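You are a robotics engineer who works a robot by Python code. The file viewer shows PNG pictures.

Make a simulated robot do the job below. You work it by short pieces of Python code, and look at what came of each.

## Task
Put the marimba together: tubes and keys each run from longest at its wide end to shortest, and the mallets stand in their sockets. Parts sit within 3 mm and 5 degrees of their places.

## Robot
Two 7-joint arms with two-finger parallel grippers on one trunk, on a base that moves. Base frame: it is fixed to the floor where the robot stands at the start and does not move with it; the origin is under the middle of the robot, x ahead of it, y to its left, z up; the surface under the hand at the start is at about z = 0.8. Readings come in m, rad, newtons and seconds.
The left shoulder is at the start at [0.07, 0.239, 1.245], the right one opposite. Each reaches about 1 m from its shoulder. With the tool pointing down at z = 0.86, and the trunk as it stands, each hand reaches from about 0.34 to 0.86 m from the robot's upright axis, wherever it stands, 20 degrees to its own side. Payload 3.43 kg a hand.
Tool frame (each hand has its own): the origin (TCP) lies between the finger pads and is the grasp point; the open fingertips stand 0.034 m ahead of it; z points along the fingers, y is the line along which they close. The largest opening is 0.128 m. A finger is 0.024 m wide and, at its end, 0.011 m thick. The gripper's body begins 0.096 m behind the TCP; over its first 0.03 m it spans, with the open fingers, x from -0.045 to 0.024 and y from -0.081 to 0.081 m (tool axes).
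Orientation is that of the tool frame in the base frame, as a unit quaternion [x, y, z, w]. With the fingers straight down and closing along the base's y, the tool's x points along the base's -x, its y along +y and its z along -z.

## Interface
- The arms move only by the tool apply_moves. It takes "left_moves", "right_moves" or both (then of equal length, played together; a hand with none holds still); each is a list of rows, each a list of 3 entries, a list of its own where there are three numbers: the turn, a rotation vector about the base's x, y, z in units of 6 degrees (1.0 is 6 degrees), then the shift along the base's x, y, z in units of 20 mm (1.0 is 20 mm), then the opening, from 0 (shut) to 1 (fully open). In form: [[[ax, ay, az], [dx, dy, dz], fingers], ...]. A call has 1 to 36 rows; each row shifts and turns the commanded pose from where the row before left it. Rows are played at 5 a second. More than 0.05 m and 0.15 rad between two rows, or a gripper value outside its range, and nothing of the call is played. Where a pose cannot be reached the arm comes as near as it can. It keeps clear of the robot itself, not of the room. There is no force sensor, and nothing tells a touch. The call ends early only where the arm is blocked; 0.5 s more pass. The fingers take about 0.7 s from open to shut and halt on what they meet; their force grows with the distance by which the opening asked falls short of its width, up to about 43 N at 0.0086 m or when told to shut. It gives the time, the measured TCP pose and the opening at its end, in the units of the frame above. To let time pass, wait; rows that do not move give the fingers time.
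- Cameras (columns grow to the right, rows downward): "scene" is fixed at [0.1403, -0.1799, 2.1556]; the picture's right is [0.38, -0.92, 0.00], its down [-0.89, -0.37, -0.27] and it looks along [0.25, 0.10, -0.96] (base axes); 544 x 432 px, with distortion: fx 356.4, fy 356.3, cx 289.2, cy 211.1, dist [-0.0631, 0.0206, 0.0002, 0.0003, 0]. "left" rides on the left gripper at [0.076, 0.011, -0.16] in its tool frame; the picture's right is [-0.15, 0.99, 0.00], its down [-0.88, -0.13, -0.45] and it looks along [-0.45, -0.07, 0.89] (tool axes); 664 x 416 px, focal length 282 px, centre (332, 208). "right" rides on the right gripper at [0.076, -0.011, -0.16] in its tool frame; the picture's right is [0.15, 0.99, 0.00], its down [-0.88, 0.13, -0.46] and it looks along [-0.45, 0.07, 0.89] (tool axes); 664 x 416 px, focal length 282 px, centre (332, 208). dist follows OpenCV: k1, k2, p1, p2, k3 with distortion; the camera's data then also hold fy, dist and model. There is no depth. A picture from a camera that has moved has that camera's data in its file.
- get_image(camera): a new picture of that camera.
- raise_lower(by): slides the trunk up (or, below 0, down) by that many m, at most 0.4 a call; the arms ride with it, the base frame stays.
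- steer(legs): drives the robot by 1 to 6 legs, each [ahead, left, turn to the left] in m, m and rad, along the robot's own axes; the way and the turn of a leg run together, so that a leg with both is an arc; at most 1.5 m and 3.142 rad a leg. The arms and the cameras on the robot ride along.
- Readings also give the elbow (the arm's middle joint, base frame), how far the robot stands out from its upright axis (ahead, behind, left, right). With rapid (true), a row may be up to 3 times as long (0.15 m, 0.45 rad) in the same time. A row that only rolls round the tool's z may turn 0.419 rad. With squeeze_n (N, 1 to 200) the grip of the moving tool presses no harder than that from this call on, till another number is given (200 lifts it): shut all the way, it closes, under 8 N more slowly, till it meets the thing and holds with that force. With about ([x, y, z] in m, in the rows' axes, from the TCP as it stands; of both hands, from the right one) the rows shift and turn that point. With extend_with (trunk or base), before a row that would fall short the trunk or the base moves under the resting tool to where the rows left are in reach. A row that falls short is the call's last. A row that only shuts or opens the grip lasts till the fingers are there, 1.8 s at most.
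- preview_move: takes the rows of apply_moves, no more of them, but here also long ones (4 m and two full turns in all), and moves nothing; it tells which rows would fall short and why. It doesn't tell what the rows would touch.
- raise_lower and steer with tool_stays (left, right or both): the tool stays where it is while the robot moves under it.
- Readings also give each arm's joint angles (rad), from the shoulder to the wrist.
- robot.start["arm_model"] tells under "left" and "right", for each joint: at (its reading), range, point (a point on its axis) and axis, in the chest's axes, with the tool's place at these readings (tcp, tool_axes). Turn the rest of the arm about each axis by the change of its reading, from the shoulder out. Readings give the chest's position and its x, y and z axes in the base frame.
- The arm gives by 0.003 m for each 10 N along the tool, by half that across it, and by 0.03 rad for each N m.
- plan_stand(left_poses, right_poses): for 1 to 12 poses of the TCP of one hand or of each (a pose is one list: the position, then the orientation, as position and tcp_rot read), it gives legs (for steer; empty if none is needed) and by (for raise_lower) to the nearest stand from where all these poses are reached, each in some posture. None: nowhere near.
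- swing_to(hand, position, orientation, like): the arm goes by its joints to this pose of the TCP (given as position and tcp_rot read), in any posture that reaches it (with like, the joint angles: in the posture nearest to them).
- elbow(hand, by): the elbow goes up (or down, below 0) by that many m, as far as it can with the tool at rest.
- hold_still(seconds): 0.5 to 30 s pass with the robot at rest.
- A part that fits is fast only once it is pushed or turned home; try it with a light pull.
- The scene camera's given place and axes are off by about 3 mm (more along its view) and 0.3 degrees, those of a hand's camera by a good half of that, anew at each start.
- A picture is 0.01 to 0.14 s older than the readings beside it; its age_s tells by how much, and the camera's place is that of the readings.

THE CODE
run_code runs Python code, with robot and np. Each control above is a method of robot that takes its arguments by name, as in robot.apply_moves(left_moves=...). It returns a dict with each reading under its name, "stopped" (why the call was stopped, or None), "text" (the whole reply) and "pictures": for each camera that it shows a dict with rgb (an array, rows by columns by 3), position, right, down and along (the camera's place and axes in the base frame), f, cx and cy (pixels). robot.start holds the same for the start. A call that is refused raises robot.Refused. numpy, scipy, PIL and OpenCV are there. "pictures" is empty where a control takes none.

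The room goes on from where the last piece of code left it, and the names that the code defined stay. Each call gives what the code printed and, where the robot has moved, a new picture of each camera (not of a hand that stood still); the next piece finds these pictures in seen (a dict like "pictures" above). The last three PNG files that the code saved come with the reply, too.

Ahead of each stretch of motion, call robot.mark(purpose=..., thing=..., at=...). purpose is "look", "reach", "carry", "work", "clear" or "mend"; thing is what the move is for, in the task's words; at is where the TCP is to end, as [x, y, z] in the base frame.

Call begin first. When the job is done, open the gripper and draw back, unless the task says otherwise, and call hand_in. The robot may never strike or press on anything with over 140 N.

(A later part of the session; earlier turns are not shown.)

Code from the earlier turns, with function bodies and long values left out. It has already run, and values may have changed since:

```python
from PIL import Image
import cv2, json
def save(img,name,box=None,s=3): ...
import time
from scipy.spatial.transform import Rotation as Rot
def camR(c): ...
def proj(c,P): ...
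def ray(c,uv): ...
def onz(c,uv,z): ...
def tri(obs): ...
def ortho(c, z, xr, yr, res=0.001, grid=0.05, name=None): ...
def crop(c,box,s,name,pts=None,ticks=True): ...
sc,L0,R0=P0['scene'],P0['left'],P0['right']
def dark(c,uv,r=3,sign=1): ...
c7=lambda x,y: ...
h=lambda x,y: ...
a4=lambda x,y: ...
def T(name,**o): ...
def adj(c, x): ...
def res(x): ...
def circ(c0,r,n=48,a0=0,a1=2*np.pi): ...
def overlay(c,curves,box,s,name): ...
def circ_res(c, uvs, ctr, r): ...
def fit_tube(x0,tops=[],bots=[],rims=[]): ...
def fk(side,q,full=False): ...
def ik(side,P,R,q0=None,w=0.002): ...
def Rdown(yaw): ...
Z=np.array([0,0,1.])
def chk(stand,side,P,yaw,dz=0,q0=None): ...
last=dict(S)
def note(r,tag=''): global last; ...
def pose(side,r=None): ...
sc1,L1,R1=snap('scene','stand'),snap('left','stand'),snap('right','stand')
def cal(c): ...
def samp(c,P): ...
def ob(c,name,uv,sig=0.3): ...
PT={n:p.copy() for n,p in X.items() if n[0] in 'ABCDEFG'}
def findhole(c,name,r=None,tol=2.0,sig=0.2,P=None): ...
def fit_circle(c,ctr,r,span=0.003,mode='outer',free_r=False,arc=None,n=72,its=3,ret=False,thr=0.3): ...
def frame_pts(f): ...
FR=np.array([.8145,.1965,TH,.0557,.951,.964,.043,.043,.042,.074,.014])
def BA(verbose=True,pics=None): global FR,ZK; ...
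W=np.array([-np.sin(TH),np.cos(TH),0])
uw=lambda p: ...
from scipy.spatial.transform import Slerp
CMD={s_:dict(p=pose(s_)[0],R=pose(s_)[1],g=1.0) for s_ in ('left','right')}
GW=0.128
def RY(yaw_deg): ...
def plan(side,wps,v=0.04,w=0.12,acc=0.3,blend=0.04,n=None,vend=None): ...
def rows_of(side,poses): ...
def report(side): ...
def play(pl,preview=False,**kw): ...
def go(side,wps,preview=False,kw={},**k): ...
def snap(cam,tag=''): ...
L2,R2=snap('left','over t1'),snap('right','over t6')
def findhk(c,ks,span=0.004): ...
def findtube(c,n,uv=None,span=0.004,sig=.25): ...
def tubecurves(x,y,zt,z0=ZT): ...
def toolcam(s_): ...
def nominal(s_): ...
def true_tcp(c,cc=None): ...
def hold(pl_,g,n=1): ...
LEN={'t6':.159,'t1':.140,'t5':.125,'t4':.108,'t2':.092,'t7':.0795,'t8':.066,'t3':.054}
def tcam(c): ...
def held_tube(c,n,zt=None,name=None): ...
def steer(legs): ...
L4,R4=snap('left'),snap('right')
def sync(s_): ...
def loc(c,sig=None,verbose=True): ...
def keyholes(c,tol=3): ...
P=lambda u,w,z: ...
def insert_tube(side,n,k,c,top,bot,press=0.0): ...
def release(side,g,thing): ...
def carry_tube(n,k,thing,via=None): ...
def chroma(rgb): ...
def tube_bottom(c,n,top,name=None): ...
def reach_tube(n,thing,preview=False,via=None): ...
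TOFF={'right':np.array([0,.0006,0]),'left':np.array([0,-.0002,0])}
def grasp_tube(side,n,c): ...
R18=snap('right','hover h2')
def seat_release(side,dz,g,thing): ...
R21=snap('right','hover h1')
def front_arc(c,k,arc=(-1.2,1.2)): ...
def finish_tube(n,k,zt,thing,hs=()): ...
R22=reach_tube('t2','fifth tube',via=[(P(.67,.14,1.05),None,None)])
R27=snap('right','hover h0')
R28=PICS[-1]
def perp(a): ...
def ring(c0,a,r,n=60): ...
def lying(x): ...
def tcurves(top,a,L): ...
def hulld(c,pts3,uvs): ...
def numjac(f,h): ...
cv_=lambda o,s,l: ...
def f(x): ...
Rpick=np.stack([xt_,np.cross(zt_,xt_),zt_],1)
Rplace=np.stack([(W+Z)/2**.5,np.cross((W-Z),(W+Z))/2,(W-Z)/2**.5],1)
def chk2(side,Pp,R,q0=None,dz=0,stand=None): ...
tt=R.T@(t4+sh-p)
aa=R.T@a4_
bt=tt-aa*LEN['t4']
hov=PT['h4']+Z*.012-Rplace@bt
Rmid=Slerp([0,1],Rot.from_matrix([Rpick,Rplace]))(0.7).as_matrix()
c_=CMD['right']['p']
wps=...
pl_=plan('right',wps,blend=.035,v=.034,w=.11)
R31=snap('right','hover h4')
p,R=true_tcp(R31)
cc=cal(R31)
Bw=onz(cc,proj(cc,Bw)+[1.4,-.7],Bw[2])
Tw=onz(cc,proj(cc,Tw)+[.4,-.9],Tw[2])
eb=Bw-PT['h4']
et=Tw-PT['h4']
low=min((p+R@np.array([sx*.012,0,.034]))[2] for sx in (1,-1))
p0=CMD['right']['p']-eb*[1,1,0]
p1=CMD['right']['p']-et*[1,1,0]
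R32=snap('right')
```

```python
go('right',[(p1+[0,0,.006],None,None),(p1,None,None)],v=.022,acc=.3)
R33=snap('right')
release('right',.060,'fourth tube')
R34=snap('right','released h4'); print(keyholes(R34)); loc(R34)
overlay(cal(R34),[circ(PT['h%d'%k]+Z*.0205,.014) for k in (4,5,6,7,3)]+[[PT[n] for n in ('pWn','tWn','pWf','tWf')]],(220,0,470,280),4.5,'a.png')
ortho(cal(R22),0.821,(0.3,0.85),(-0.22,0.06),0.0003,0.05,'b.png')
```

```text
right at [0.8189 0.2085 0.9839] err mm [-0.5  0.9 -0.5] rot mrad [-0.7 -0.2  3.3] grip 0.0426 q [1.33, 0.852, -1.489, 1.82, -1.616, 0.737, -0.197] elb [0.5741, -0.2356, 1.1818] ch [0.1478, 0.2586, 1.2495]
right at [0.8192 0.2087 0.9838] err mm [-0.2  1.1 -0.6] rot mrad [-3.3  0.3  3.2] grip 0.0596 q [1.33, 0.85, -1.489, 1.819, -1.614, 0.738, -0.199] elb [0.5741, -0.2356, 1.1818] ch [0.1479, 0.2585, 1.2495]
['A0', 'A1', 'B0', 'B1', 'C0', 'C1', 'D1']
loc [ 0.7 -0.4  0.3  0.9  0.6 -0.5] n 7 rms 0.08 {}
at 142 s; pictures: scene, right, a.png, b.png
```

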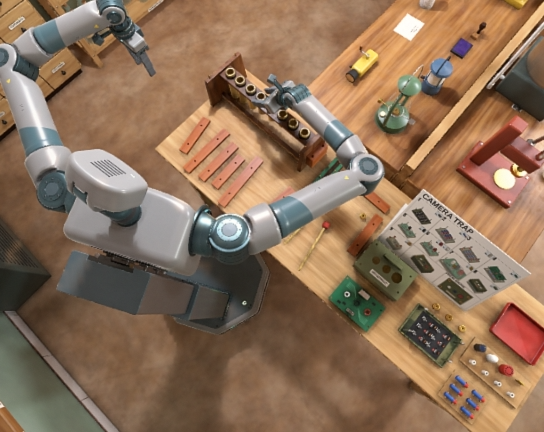

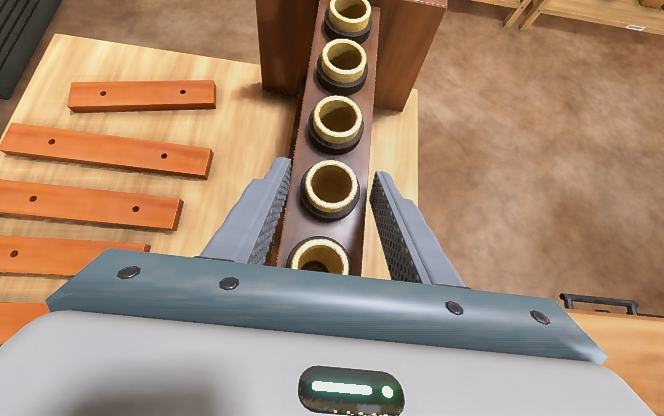

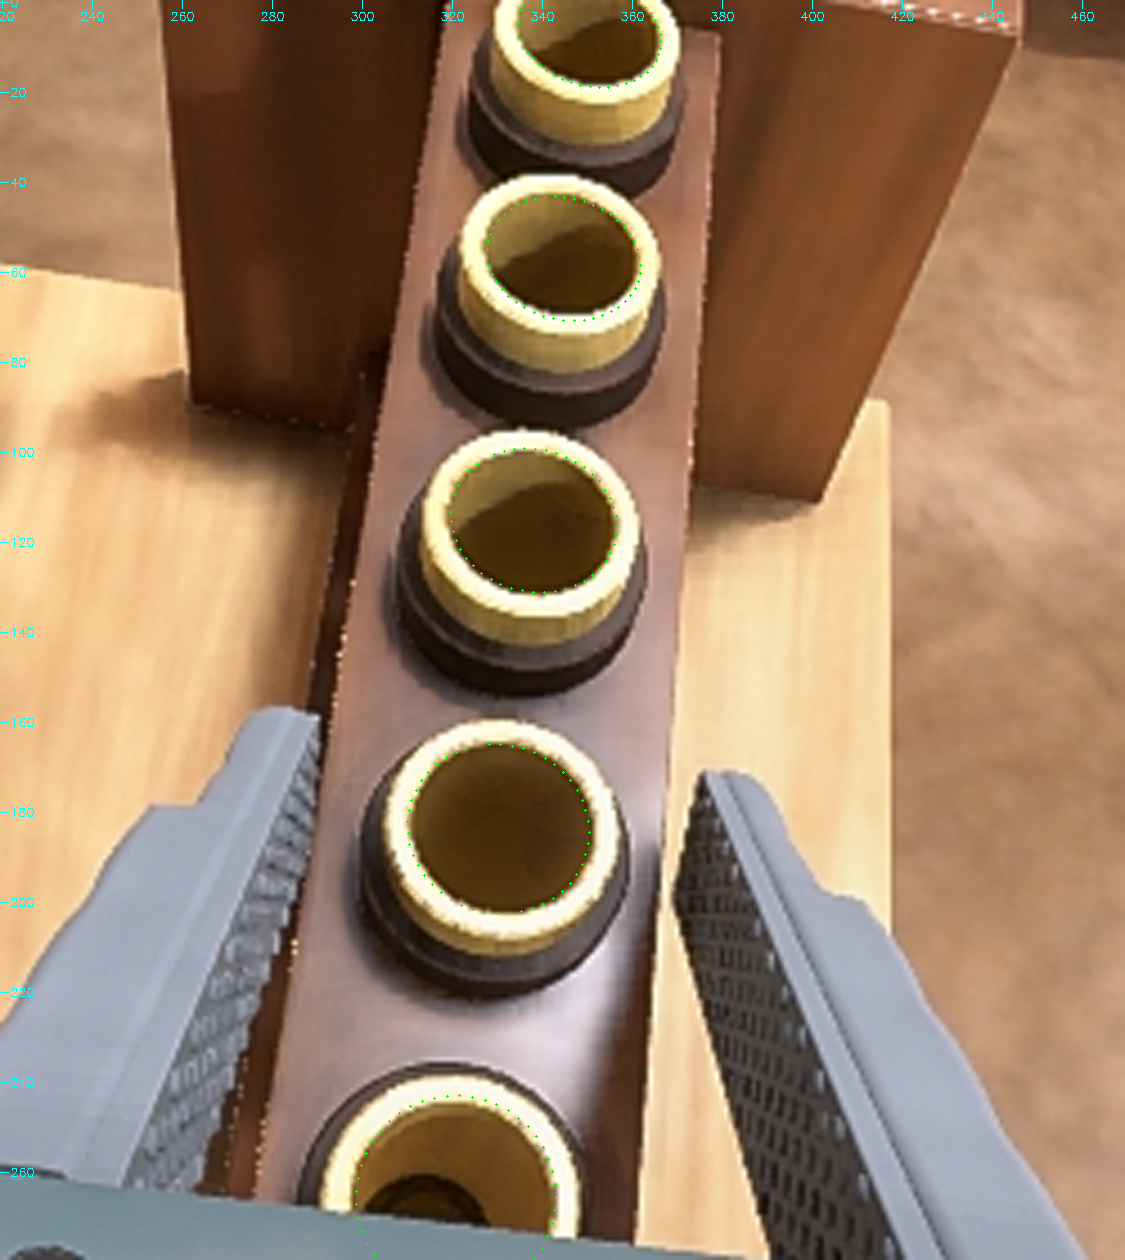

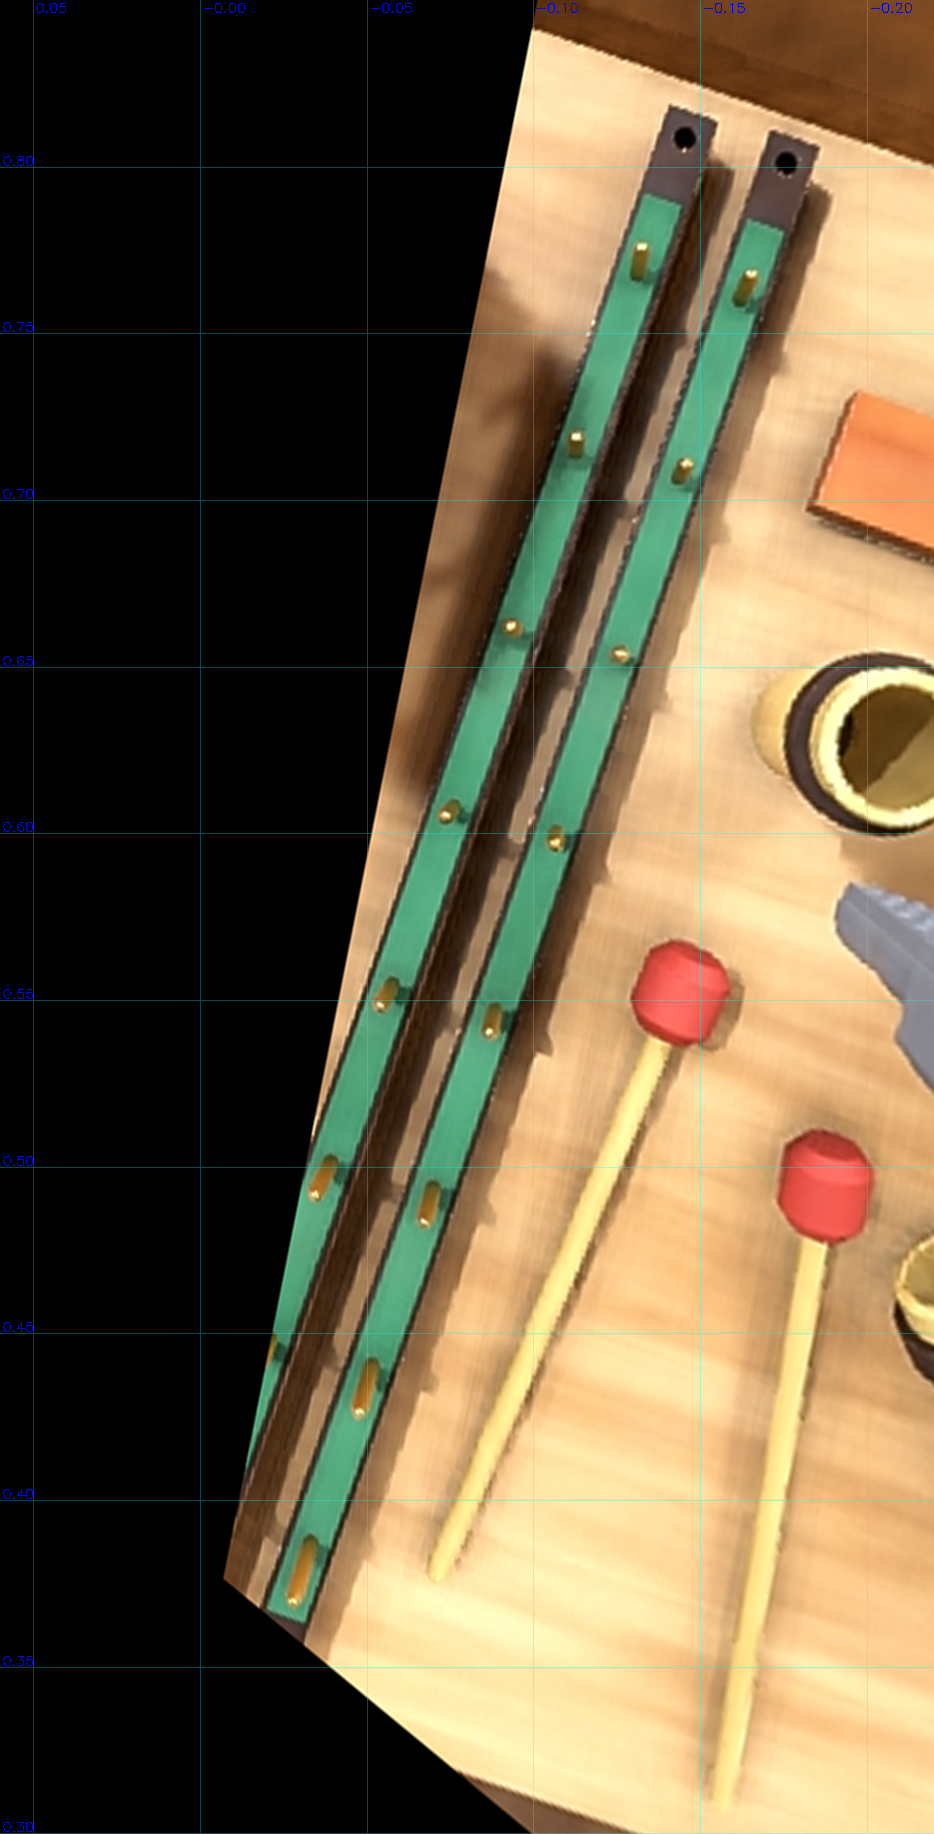

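```python
ZR=.824
PT['ra0']=onz(cal(R0),(526.7,79),ZR);PT['rb0']=onz(cal(R0),(509.3,69.8),ZR)
PT['ra1']=onz(cal(R22),(500,65.5),ZR);PT['rb1']=onz(cal(R22),(490.3,101),ZR)
tiles=[]
for c in (R0,R1,L0,L2,R4,R18,R21,R22,R27,R28):
    for n in ('ra0','rb0','ra1','rb1'):
        cc=cal(c); uv=proj(cc,PT[n])
        if 8<uv[0]<656 and 8<uv[1]<262:
            u2=dark(c,uv,4); iu,iv=np.round(uv).astype(int)
            t=cv2.resize(c['rgb'][iv-8:iv+9,iu-8:iu+9],None,fx=10,fy=10,interpolation=cv2.INTER_CUBIC)
            t=np.clip(t.astype(float)*1.5,0,255).astype(np.uint8)
            cv2.drawMarker(t,(int((u2[0]-iu+8.5)*10),int((u2[1]-iv+8.5)*10)),(0,255,0),0,8,1); cv2.drawMarker(t,(int((uv[0]-iu+8.5)*10),int((uv[1]-iv+8.5)*10)),(255,0,0),0,8,1); cv2.putText(t,'%d %s'%(c['i'],n),(2,14),0,.5,(0,255,255),1); tiles.append(t)
while len(tiles)%7: tiles.append(np.zeros_like(tiles[0]))
Image.fromarray(np.vstack([np.hstack(tiles[i:i+7]) for i in range(0,len(tiles),7)])).save('a.png')
```

```text
at 142 s; pictures: a.png
```

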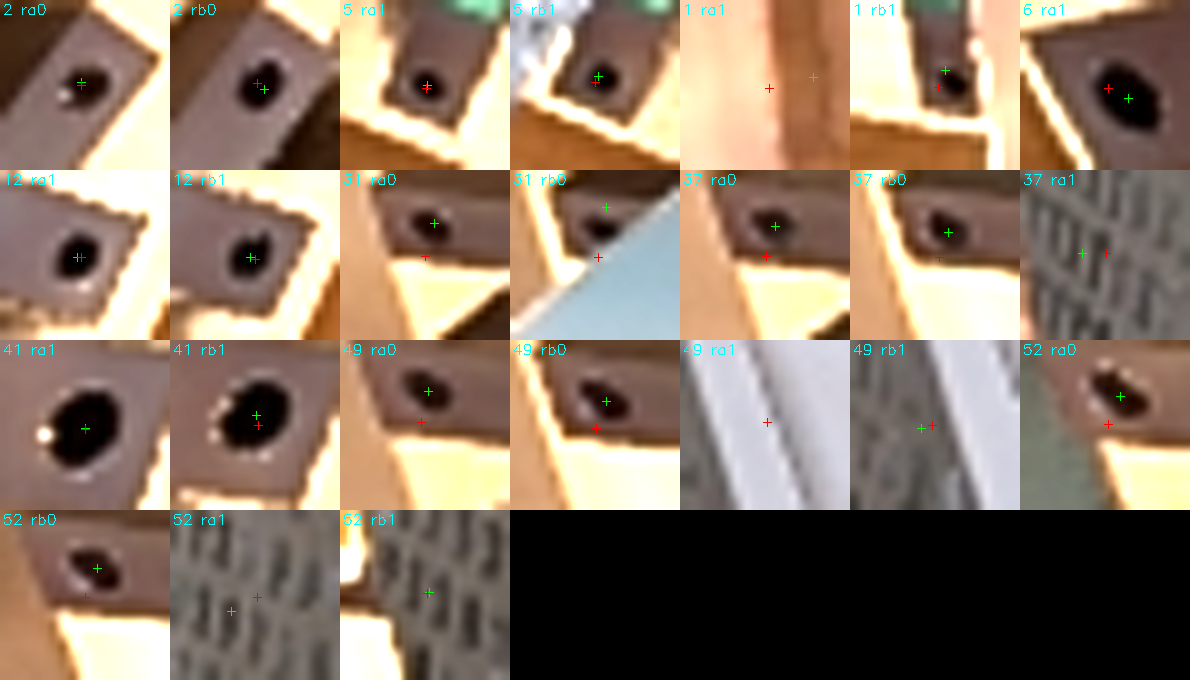

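```python
from scipy import ndimage as ndi
def blob(c,uv,rad,ret=False):
    # dark hole of about rad px: sub-pixel area centroid at half contrast
    S_=8; r=int(np.ceil(rad*1.6+2)); iu,iv=np.round(uv).astype(int)
    if min(iu,iv)<r or iu>=c['rgb'].shape[1]-r: return None
    g=c['rgb'][iv-r:iv+r+1,iu-r:iu+r+1].astype(np.float32)@np.array([.5,.4,.1],np.float32)
    G=cv2.resize(g,None,fx=S_,fy=S_,interpolation=cv2.INTER_CUBIC); yy,xx=np.mgrid[:G.shape[0],:G.shape[1]]; xx=(xx+.5)/S_-.5+iu-r; yy=(yy+.5)/S_-.5+iv-r
    cu=np.array(uv,float)
    for it in range(3):
        d=np.hypot(xx-cu[0],yy-cu[1]); lo=np.percentile(G[d<rad*.8+.3],15); hi=np.percentile(G[(d>rad*1.2+.5)&(d<rad*1.5+1.2)],40)
        m=(G<(lo+hi)/2)&(d<rad*1.5+.7); lab,n=ndi.label(m)
        if n==0: return None
        k=1+np.argmax(ndi.sum(m,lab,range(1,n+1))); m=ndi.binary_fill_holes(lab==k); cu=np.array([xx[m].mean(),yy[m].mean()])
    return (cu,m.sum()/S_**2,hi-lo) if ret else cu
for c,ns,off in ((R0,['ra0','rb0'],(0,0)),(R1,['ra1','rb1'],(0,0)),(L0,['rb1'],(1,-.5)),(L2,['ra1'],(2,1)),(R4,['ra1','rb1'],(0,0)),(R22,['ra1','rb1'],(0,0)),(R18,['ra0'],(.7,-3)),(R21,['ra0','rb0'],(.7,-3)),(R27,['ra0','rb0'],(.7,-3)),(R28,['ra0','rb0'],(1,-3))):
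    cc=cal(c)
    for n in ns:
        uv=proj(cc,PT[n])+off; dep=(PT[n]-cc['position'])@cc['along']; rad=.0034*cc['f']/dep
        b=blob(c,uv,rad,True); ob(c,n,b[0],.25)
        dv=PT[n]-cc['position']; area=b[1]*dep**3/cc['f']**2/abs(dv[2]); print(c['i'],n,b[0].round(1),'dia',round(2000*np.sqrt(area/np.pi),2))
keyholes(R28)
t0=time.time();BA();print(time.time()-t0)
for n in ('ra0','ra1','rb0','rb1'): print(n,PT[n],uw(PT[n]))
print(np.linalg.norm(PT['ra0']-PT['ra1']),np.linalg.norm(PT['rb0']-PT['rb1']),np.linalg.norm(PT['pNn']-PT['pWn']))
```

```text
2 ra0 [527.2  79.2] dia 5.51
2 rb0 [509.6  70.1] dia 5.87
5 ra1 [238.3 224.1] dia 5.61
5 rb1 [221.8 218.4] dia 5.51
1 rb1 [120.9 210.9] dia 6.0
6 ra1 [36.4 37.3] dia 6.17
12 ra1 [509.2  63.2] dia 5.92
12 rb1 [500.5  85.2] dia 6.01
41 ra1 [500.   65.3] dia 6.29
41 rb1 [490.1 100.1] dia 6.25
31 ra0 [ 87.7 241.3] dia 5.88
37 ra0 [ 72.9 215.1] dia 5.52
37 rb0 [ 80.4 232.7] dia 6.03
49 ra0 [ 56.4 184.6] dia 5.72
49 rb0 [ 65.1 204.6] dia 5.87
52 ra0 [ 26.5 199.1] dia 5.73
52 rb0 [ 37.2 220.4] dia 5.63
cost 116.0 n 941 FR [ 0.8164  0.1961 -0.3464  0.056   0.9498  0.9621  0.0442  0.0439  0.0433  0.0717  0.0163] ZK 0.8139
scene [ 0.3638  1.1117  0.2904 -0.3098  1.4618 -2.4993]
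left [-0.3005 -0.9999 -0.0704  1.1977  0.7942  0.0651]
right [ 0.4753  0.9369  0.5251 -1.2464  2.9045  0.4996]
43 right [ 0.  -0.7  0.4  0.1  0.1  0.4] rms 0.11 {}
45 right [-0.9 -0.2 -0.3  0.1 -0.5  0.3] rms 0.07 {}
47 right [ 0.5  0.1 -0.  -0.1  0.3 -0.2] rms 0.04 {}
49 right [ 0.8  0.2 -0.3  0.3  0.8 -0.6] rms 0.08 {}
51 right [ 0.2 -0.2  0.3  0.1  0.3  0.1] rms 0.03 {}
55 right [-0.2 -0.1  0.2 -0.1  0.1  0.4] rms 0.05 {}
58 right [ 0.5 -0.1  0.2  0.6  0.4 -0.4] rms 0.07 {}
52 right [-0.4 -0.4  0.   0.2  0.  -0. ] rms 0.09 {}
7.579377174377441
ra0 [0.3544 0.0118 0.8201] [0.3291 0.1319 0.8201]
ra1 [ 0.8088 -0.1454  0.82  ] [0.8099 0.1391 0.82  ]
rb0 [ 0.3468 -0.0189  0.8201] [0.3325 0.1005 0.8201]
rb1 [ 0.8013 -0.1759  0.8199] [0.8132 0.1078 0.8199]
0.48084716624475615 0.4807955233517068 0.48122090986389743
at 142 s; pictures: none, as the robot has not moved
```

```python
def virt(side,p,R):
    tc=toolcam(side); d=dict(tc); d['position']=p+R@tc['position']; d['right'],d['down'],d['along']=camR(tc)@R.T; return d
TH=FR[2];U=np.array([np.cos(TH),np.sin(TH),0]);W=np.array([-np.sin(TH),np.cos(TH),0]);YB=np.degrees(TH)
for pl_ in (P(.64,.85,1.09),P(.62,.86,1.11),P(.60,.86,1.12)):
    v=virt('left',pl_,RY(YB)); print(proj(v,np.array([PT[n]+Z*d for n in ('pWn','pWf') for d in (0,.04)])).round(0).tolist(),chk2('left',pl_,RY(YB),last['left_joint angles'])[:2])
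rb=(PT['rb0']+PT['rb1'])/2; d=PT['rb1']-PT['rb0']; yb=np.degrees(np.arctan2(d[1],d[0])); print(rb,yb)
c_=CMD['right']
wr=[(c_['p']-c_['R'][:,2]*.03+Z*.05,None,None),(P(.585,.20,1.05),Slerp([0,1],Rot.from_matrix([c_['R'],RY(yb)]))(.75).as_matrix(),.03/GW),(np.r_[rb[:2],.96],RY(yb),.0205/GW),(np.r_[rb[:2],.885],None,None)]
pb=plan('right',wr,blend=.04,v=.034,w=.12); pa=plan('left',[(P(.62,.86,1.11),RY(YB),.05/GW)],n=12)
for p_,R_,g_ in pb[::2]: print(uw(p_+R_[:,2]*.034),uw(p_-R_[:,2]*.11),round(g_*GW,3))
play({'left':pa,'right':pb},preview=True)
```

```text
[[191.0, 159.0], [172.0, 172.0], [233.0, 266.0], [222.0, 289.0]] (array([ 1.65,  0.41, -1.52,  1.  , -1.57,  1.67, -3.  ]), np.float64(0.0154))
[[197.0, 172.0], [180.0, 185.0], [235.0, 269.0], [225.0, 290.0]] (array([ 1.67,  0.46, -1.49,  1.04, -1.57,  1.72, -3.  ]), np.float64(0.0126))
[[206.0, 184.0], [192.0, 198.0], [241.0, 276.0], [232.0, 296.0]] (array([ 1.67,  0.5 , -1.45,  1.09, -1.57,  1.76, -3.  ]), np.float64(0.0047))
[ 0.5741 -0.0974  0.82  ] -19.0646895457484
[0.7003 0.4962 0.965 ] [0.7001 0.3943 1.0669] 0.06
[0.7002 0.485  1.002 ] [0.7    0.3831 1.1038] 0.06
[0.6879 0.4512 1.03  ] [0.6937 0.3543 1.1363] 0.057
[0.6649 0.4031 1.027 ] [0.6801 0.3174 1.1417] 0.052
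[0.6427 0.3543 1.0241] [0.6639 0.2822 1.1469] 0.046
[0.6213 0.3053 1.0213] [0.645  0.2482 1.1514] 0.041
[0.6008 0.256  1.0189] [0.6233 0.2148 1.155 ] 0.036
[0.5833 0.2064 1.0106] [0.6009 0.1807 1.1511] 0.03
[0.5767 0.1553 0.9719] [0.5869 0.1431 1.1151] 0.025
[0.5739 0.1106 0.9239] [0.5741 0.1104 1.0679] 0.021
[0.573  0.1033 0.8704] [0.573  0.1033 1.0144] 0.021
[0.573  0.1033 0.851 ] [0.573  0.1033 0.995 ] 0.021
23 left hand would fall short: row 10, 11 (row 10: joint 7 at its end (1 is at the shoulder); short by 0.006 m and 0.0 rad; another posture of the arm reaches the last pose; with extend_with the robot looks for a place from which the rows are in reach)
at 142 s; pictures: scene
```

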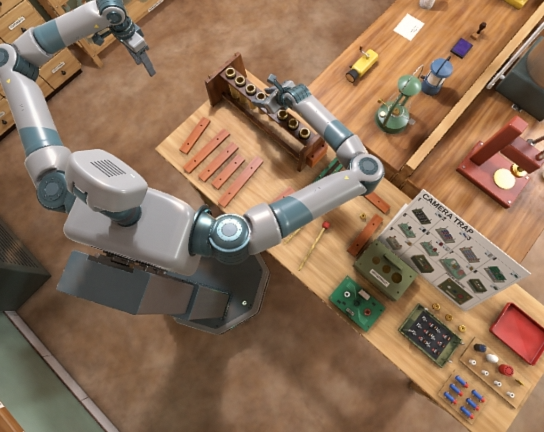

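```python
for pl_,yw in ((P(.65,.765,1.13),90),(P(.66,.77,1.13),75),(P(.68,.77,1.13),60)):
    v=virt('left',pl_,RY(YB+yw)); print(yw,proj(v,np.array([PT[n]+Z*d for n in ('pWn','pWf') for d in (0,.04)])).round(0).tolist(),chk2('left',pl_,RY(YB+yw),last['left_joint angles']))
LOOK=(P(.66,.77,1.13),RY(YB+75))
pa=plan('left',[(LOOK[0],LOOK[1],.05/GW)],n=len(pb))
play({'left':pa,'right':pb},preview=True)
for k in range(0,len(pb),3): print(uw(pa[k][0]),uw(pb[k][0]))
```

```text
90 [[342.0, 77.0], [344.0, 78.0], [212.0, 98.0], [196.0, 102.0]] (array([ 1.74,  0.31, -1.57,  1.01, -1.46,  1.7 , -1.34]), np.float64(0.0), 'elb', array([0.575, 0.655, 1.317]), 'wr', array([0.871, 0.499, 1.366]))
75 [[333.0, 67.0], [333.0, 67.0], [216.0, 123.0], [202.0, 131.0]] (array([ 1.73,  0.28, -1.56,  0.94, -1.48,  1.71, -1.64]), np.float64(0.0), 'elb', array([0.58 , 0.642, 1.316]), 'wr', array([0.882, 0.5  , 1.366]))
60 [[329.0, 56.0], [329.0, 55.0], [233.0, 143.0], [221.0, 152.0]] (array([ 1.73,  0.21, -1.56,  0.79, -1.49,  1.72, -1.98]), np.float64(0.0), 'elb', array([0.589, 0.613, 1.315]), 'wr', array([0.901, 0.493, 1.366]))
23 every row is in reach
[0.4616 0.8191 1.1198] [0.7002 0.4721 0.9891]
[0.4774 0.8152 1.1206] [0.697  0.4477 1.0474]
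[0.5093 0.8073 1.1222] [0.6685 0.3828 1.0541]
[0.5433 0.7989 1.124 ] [0.6373 0.3146 1.0526]
[0.5773 0.7905 1.1257] [0.6061 0.2463 1.051 ]
[0.6112 0.7821 1.1275] [0.5822 0.1766 1.028 ]
[0.6432 0.7742 1.1291] [0.5739 0.1105 0.9579]
[0.6589 0.7703 1.1299] [0.573  0.1033 0.8899]
at 142 s; pictures: scene
```

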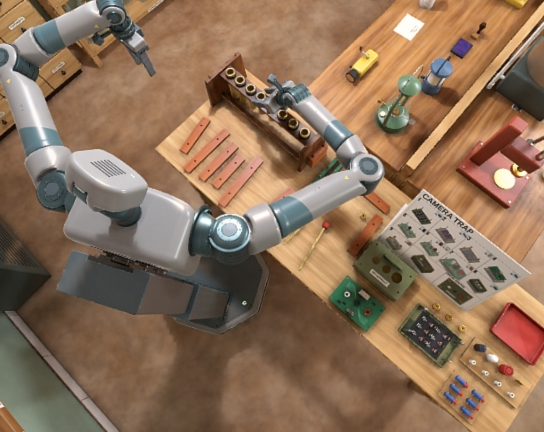

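```python
robot.mark(purpose='reach',thing='first rail',at=[rb[0],rb[1],.839])
play({'left':pa,'right':pb})
L10,R35=snap('left','look W'),snap('right','over rb')
print(keyholes(L10),keyholes(R35)); loc(L10); loc(R35)
def rail_pts(c0,ax,up=Z):
    n=np.cross(up,ax); L=.2404
    pins=[c0+ax*(k-3.5)*.0561+up*.001 for k in range(8)]
    edges=[np.array([c0+ax*t+n*s_ for t in np.linspace(-.25,.25,200)]) for s_ in (-.008,.008)]
    return pins,edges
ax=d/np.linalg.norm(d); pins,edges=rail_pts(rb,ax)
overlay(cal(R35),[pins,[p_+Z*.016 for p_ in pins]]+edges,(230,0,430,280),5,'a.png')
overlay(cal(L10),[[PT[n] for n in ('pWn','tWn','pWf','tWf')],circ(PT['h7']+Z*.0205,.014)],(170,0,400,160),6,'b.png')
```

```text
left at [0.8829 0.4996 1.1304] err mm [ 0.7 -0.5  0.4] rot mrad [-0.9  1.8  2.3] grip 0.051 q [1.728, 0.305, -1.543, 0.993, -1.487, 1.714, -1.609] elb [0.5759, 0.6507, 1.3173] ch [0.1463, 0.2566, 1.2519]
right at [ 0.5739 -0.0986  0.8843] err mm [-0.2 -1.2 -0.7] rot mrad [3.3 7.6 5.4] grip 0.0209 q [1.201, 1.391, -1.597, 2.316, -1.887, 1.33, -1.723] elb [0.3926, -0.371, 1.2118] ch [0.1463, 0.2566, 1.2519]
[] ['F0', 'H0']
Traceback (most recent call last):
  File "code66", line 5, in <module>
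    print(keyholes(L10),keyholes(R35)); loc(L10); loc(R35)
                                        ~~~^^^^^
  File "code25", line 8, in loc
    s=least_squares(f,np.zeros(6),x_scale=1e-3,loss='soft_l1',f_scale=2); DP[c['i']]=s.x
  File "code25", line 7, in <lambda>
    f=lambda x:np.r_[((proj(adj(c,CAL[c['cam']]+x),P)-UV)/Sg).ravel(),x/sig]
                       ~~~~^^^^^^^^^^^^^^^^^^^^^^^^^^
  File "code2", line 8, in proj
    P=np.asarray(P,float); q=(P-c['position'])@camR(c).T
                              ~^~~~~~~~~~~~~~
ValueError: operands could not be broadcast together with shapes (0,) (3,)
at 148 s; pictures: scene, right, left
```

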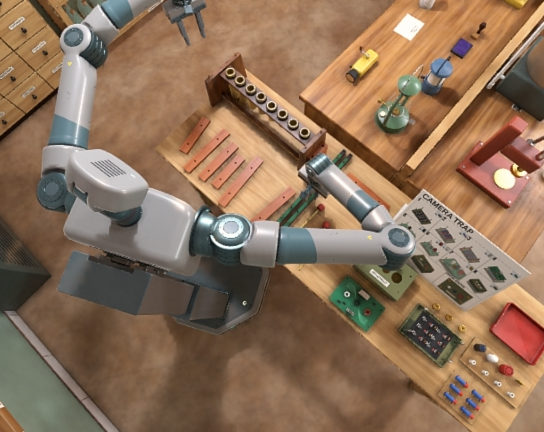

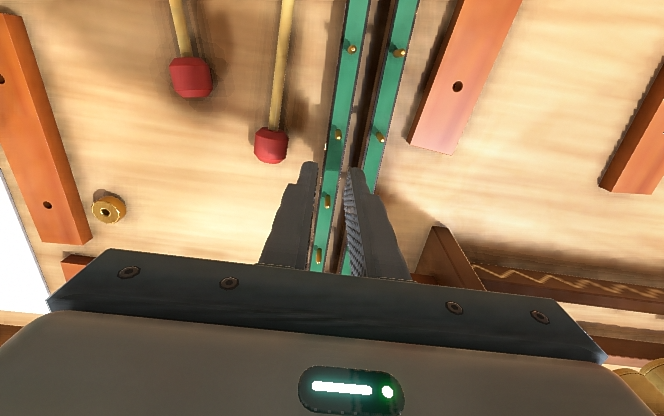

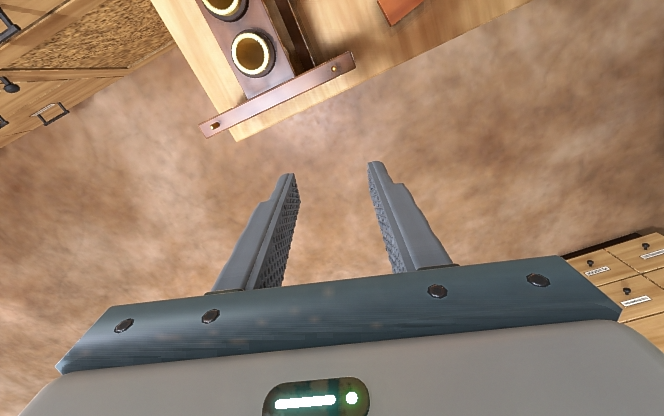

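```python
loc(R35)
def rail_pts(c0,ax,up=Z):
    n=np.cross(up,ax)
    pins=[c0+ax*(k-3.5)*.0561+up*.001 for k in range(8)]
    edges=[np.array([c0+ax*t+n*s_ for t in np.linspace(-.25,.25,200)]) for s_ in (-.008,.008)]
    return pins,edges
ax=d/np.linalg.norm(d); pins,edges=rail_pts(rb,ax)
ra=(PT['ra0']+PT['ra1'])/2; axa=PT['ra1']-PT['ra0']; axa/=np.linalg.norm(axa); pa_,ea_=rail_pts(ra,axa)
overlay(cal(R35),[pins,[p_+Z*.016 for p_ in pins],pa_,[p_+Z*.016 for p_ in pa_]]+edges+ea_,(300,25,430,160),10,'a.png')
overlay(cal(R35),[pins,[p_+Z*.016 for p_ in pins]]+edges+ea_,(280,145,400,280),10,'b.png')
overlay(cal(L10),[[PT[n] for n in ('pWn','tWn','pWf','tWf')],circ(PT['h7']+Z*.0205,.014)],(190,20,370,150),8,'c.png')
```

```text
loc [-0.9 -0.1  0.7 -0.  -0.2 -0.3] n 2 rms 0.03 {}
at 148 s; pictures: a.png, b.png, c.png
```

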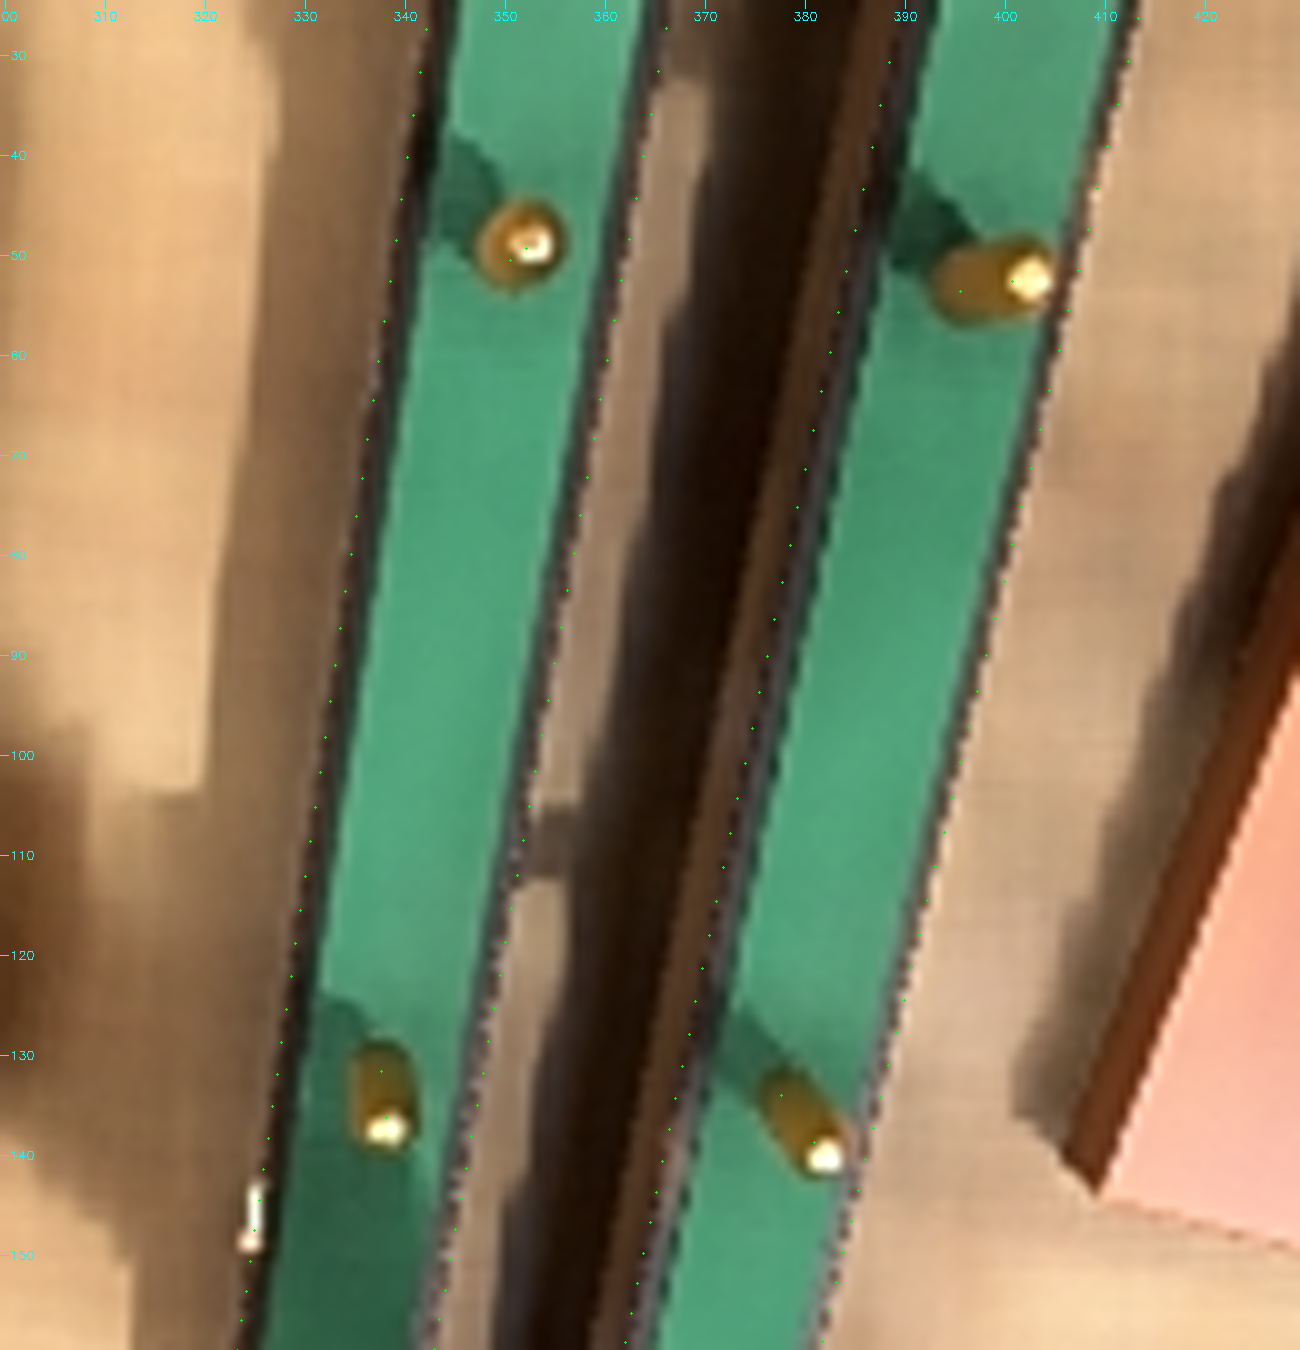

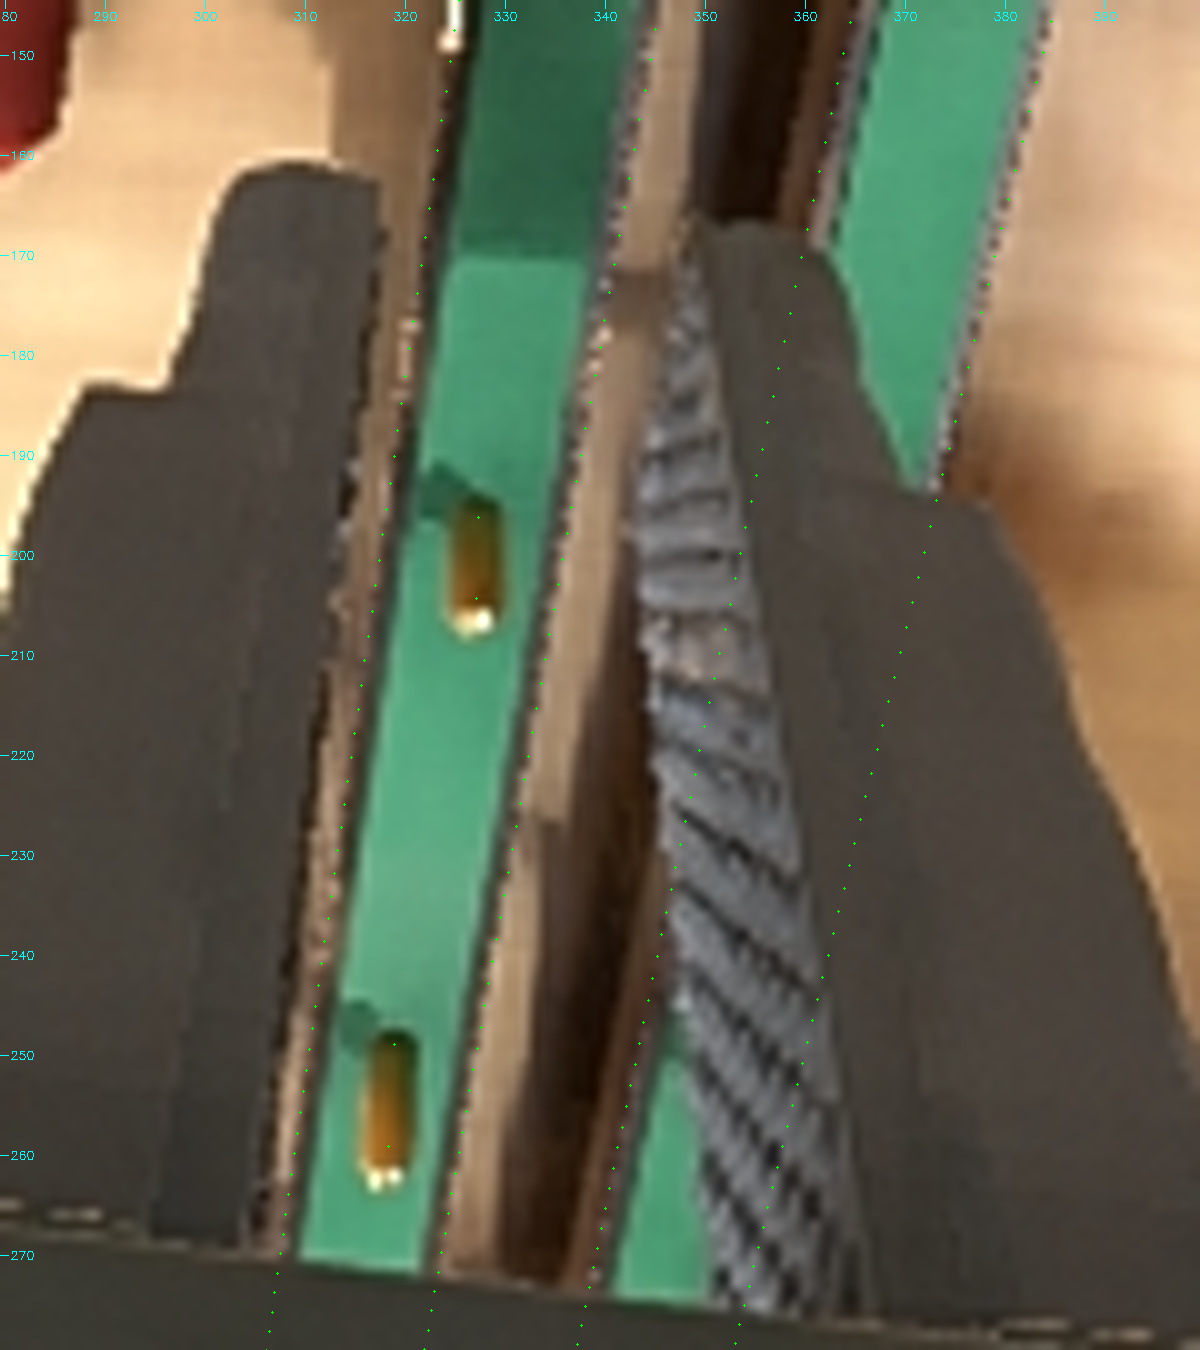

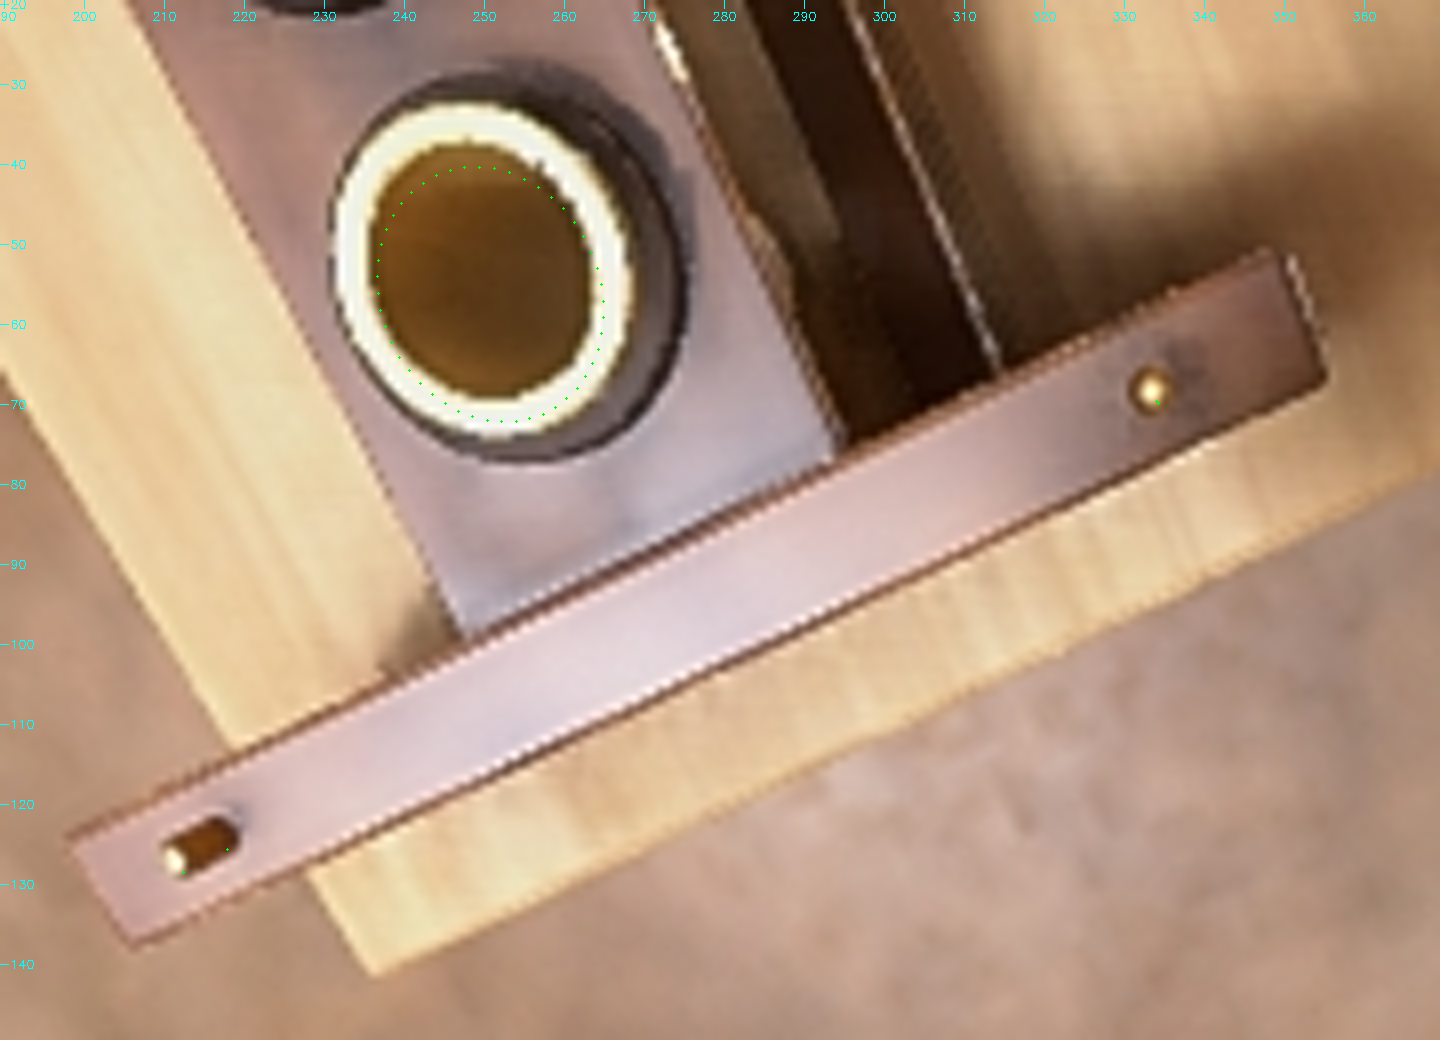

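```python
p,R=true_tcp(R35); tip=p+R@(TOFF['right']+[0,0,.034]); tipc=CMD['right']['p']+CMD['right']['R'][:,2]*.034
print((tip-tipc)*1000,Rot.from_matrix(R@CMD['right']['R'].T).as_rotvec()*1000)
g=np.r_[rb[:2],.839]-(tip-tipc)*[1,1,.5]
Rg=Rot.from_rotvec([0,0,-.003]).as_matrix()@CMD['right']['R']
pl_=plan('right',[(g+Z*.025,Rg,None),(g,None,None)],v=.012,acc=.4,blend=.005)
play({'right':hold(pl_,pl_[-1][2])})
R36=snap('right','at rb'); print(keyholes(R36)); loc(R36)
overlay(cal(R36),[pins,[p_+Z*.02 for p_ in pins]]+edges+ea_,(280,100,400,230),9,'a.png')
```

```text
[ 0.1402 -0.9181 -0.5854] [4.1966 6.3608 2.6875]
right at [ 0.5729 -0.0958  0.8389] err mm [-1.   0.7 -0.4] rot mrad [3.3 7.6 8.4] grip 0.0209 q [1.19, 1.351, -1.714, 2.267, -1.976, 1.239, -1.696] elb [0.4057, -0.3648, 1.1993] ch [0.147, 0.2565, 1.2491]
['F0']
loc [-0.7  0.5  0.5 -0.2 -0.2 -0. ] n 1 rms 0.02 {}
at 149 s; pictures: scene, right, a.png
```

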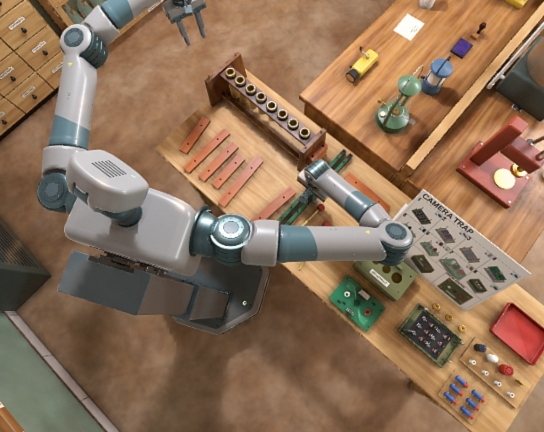

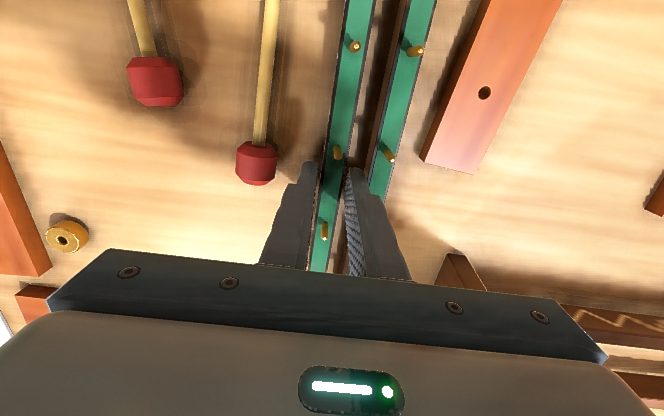

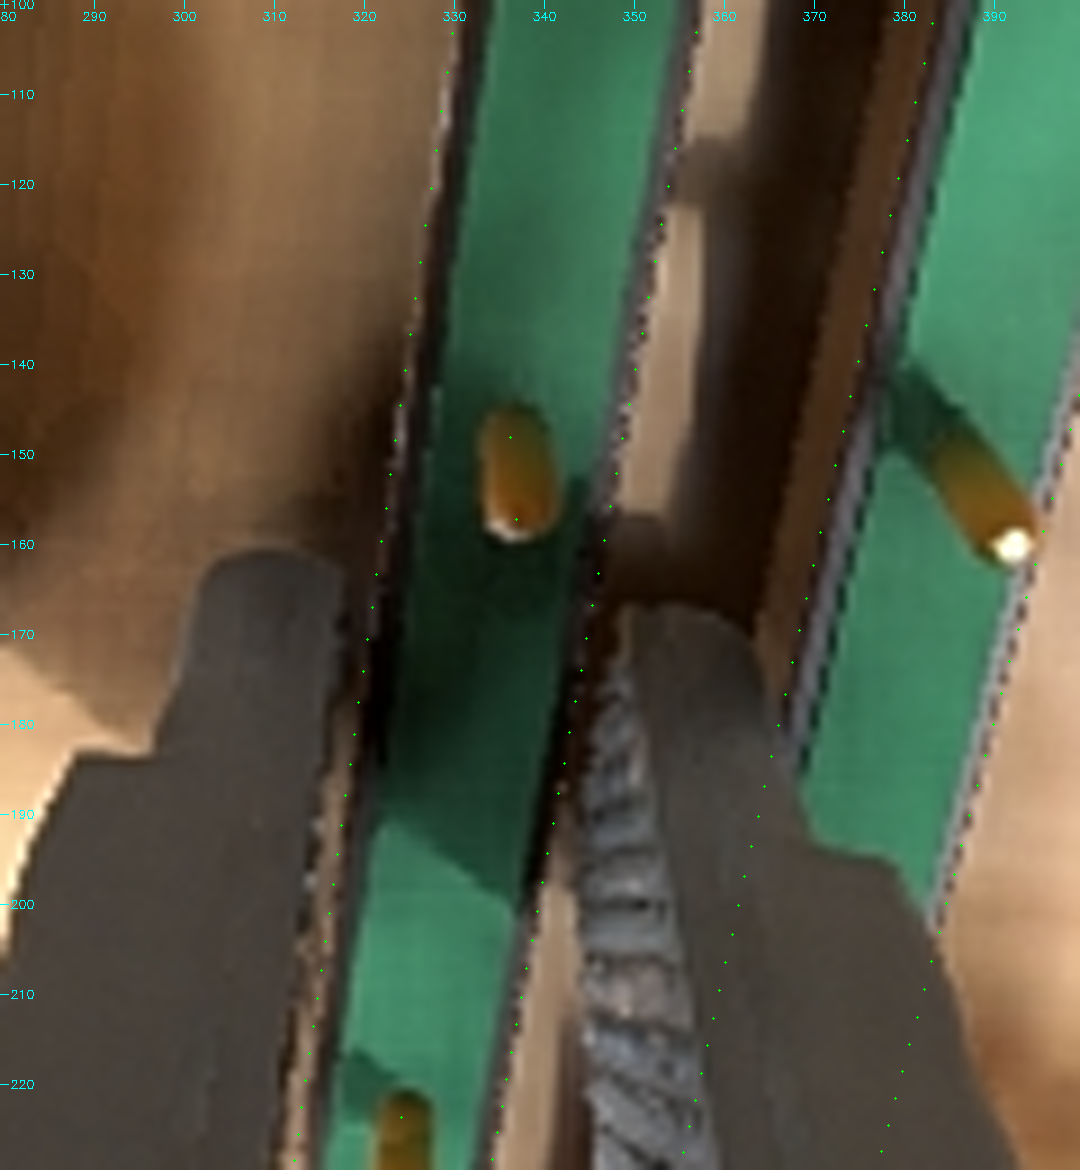

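```python
c_=CMD['right']; play({'right':[(c_['p'],c_['R'],.006/GW)]})
R37=snap('right','grip rb')
def rail_target(s_):
    A,B=PT['pN'+s_],PT['pW'+s_]; d=B-A; return (A+B)/2,np.degrees(np.arctan2(d[1],d[0]))-180
def rail_path(s_,y0):
    m,yt=rail_target(s_); c_=CMD['right']['p']; hov=np.r_[m[:2],1.024]
    return [(c_+Z*.06,None,None),(np.r_[(c_*.8+m*.2)[:2],1.025],RY(y0+(yt-y0)*.3),None),(hov-U*.05-W*.06+Z*.022,RY(y0+(yt-y0)*.92),None),(hov+Z*.02,RY(yt),None),(hov,None,None)]
wps=rail_path('f',yb); pl_=plan('right',wps,v=.03,w=.09,blend=.03)
for p_,R_,g_ in pl_[::2]: print(uw(p_+R_@[.25,0,.0375]),uw(p_+R_@[0,0,.0375]),uw(p_+R_@[-.25,0,.0375]))
play({'right':pl_},preview=True)
```

```text
right at [ 0.5726 -0.0958  0.8387] err mm [-1.3  0.7 -0.6] rot mrad [2.6 3.6 6.1] grip 0.0155 q [1.189, 1.353, -1.714, 2.269, -1.983, 1.239, -1.693] elb [0.4057, -0.3648, 1.1993] ch [0.147, 0.2565, 1.2491]
[0.3226 0.1014 0.8061] [0.5726 0.1041 0.8061] [0.8226 0.1068 0.8061]
[0.3227 0.1017 0.8402] [0.5727 0.1044 0.8402] [0.8227 0.1071 0.8402]
[0.3321 0.1446 0.8898] [0.5809 0.12   0.8898] [0.8297 0.0955 0.8898]
[0.3536 0.2133 0.9348] [0.5942 0.1457 0.9348] [0.8349 0.078  0.9348]
[0.3826 0.2807 0.9775] [0.6078 0.172  0.9775] [0.8329 0.0634 0.9775]
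[0.4213 0.3543 0.9905] [0.624  0.208  0.9905] [0.8267 0.0616 0.9905]
[0.4671 0.4264 0.9941] [0.6411 0.2469 0.9941] [0.8151 0.0674 0.9941]
[0.5182 0.493  0.9977] [0.6581 0.2859 0.9977] [0.7981 0.0787 0.9977]
[0.5736 0.5532 1.0014] [0.6752 0.3248 1.0014] [0.7768 0.0964 1.0014]
[0.6321 0.6064 1.005 ] [0.6923 0.3637 1.005 ] [0.7524 0.1211 1.005 ]
[0.6949 0.6529 1.0079] [0.7122 0.4035 1.0079] [0.7296 0.1541 1.0079]
[0.7539 0.6972 1.007 ] [0.7469 0.4473 1.007 ] [0.74   0.1973 1.007 ]
[0.7736 0.7111 0.9908] [0.7588 0.4615 0.9908] [0.7441 0.2119 0.9908]
26 every row is in reach
at 150 s; pictures: scene, right
```

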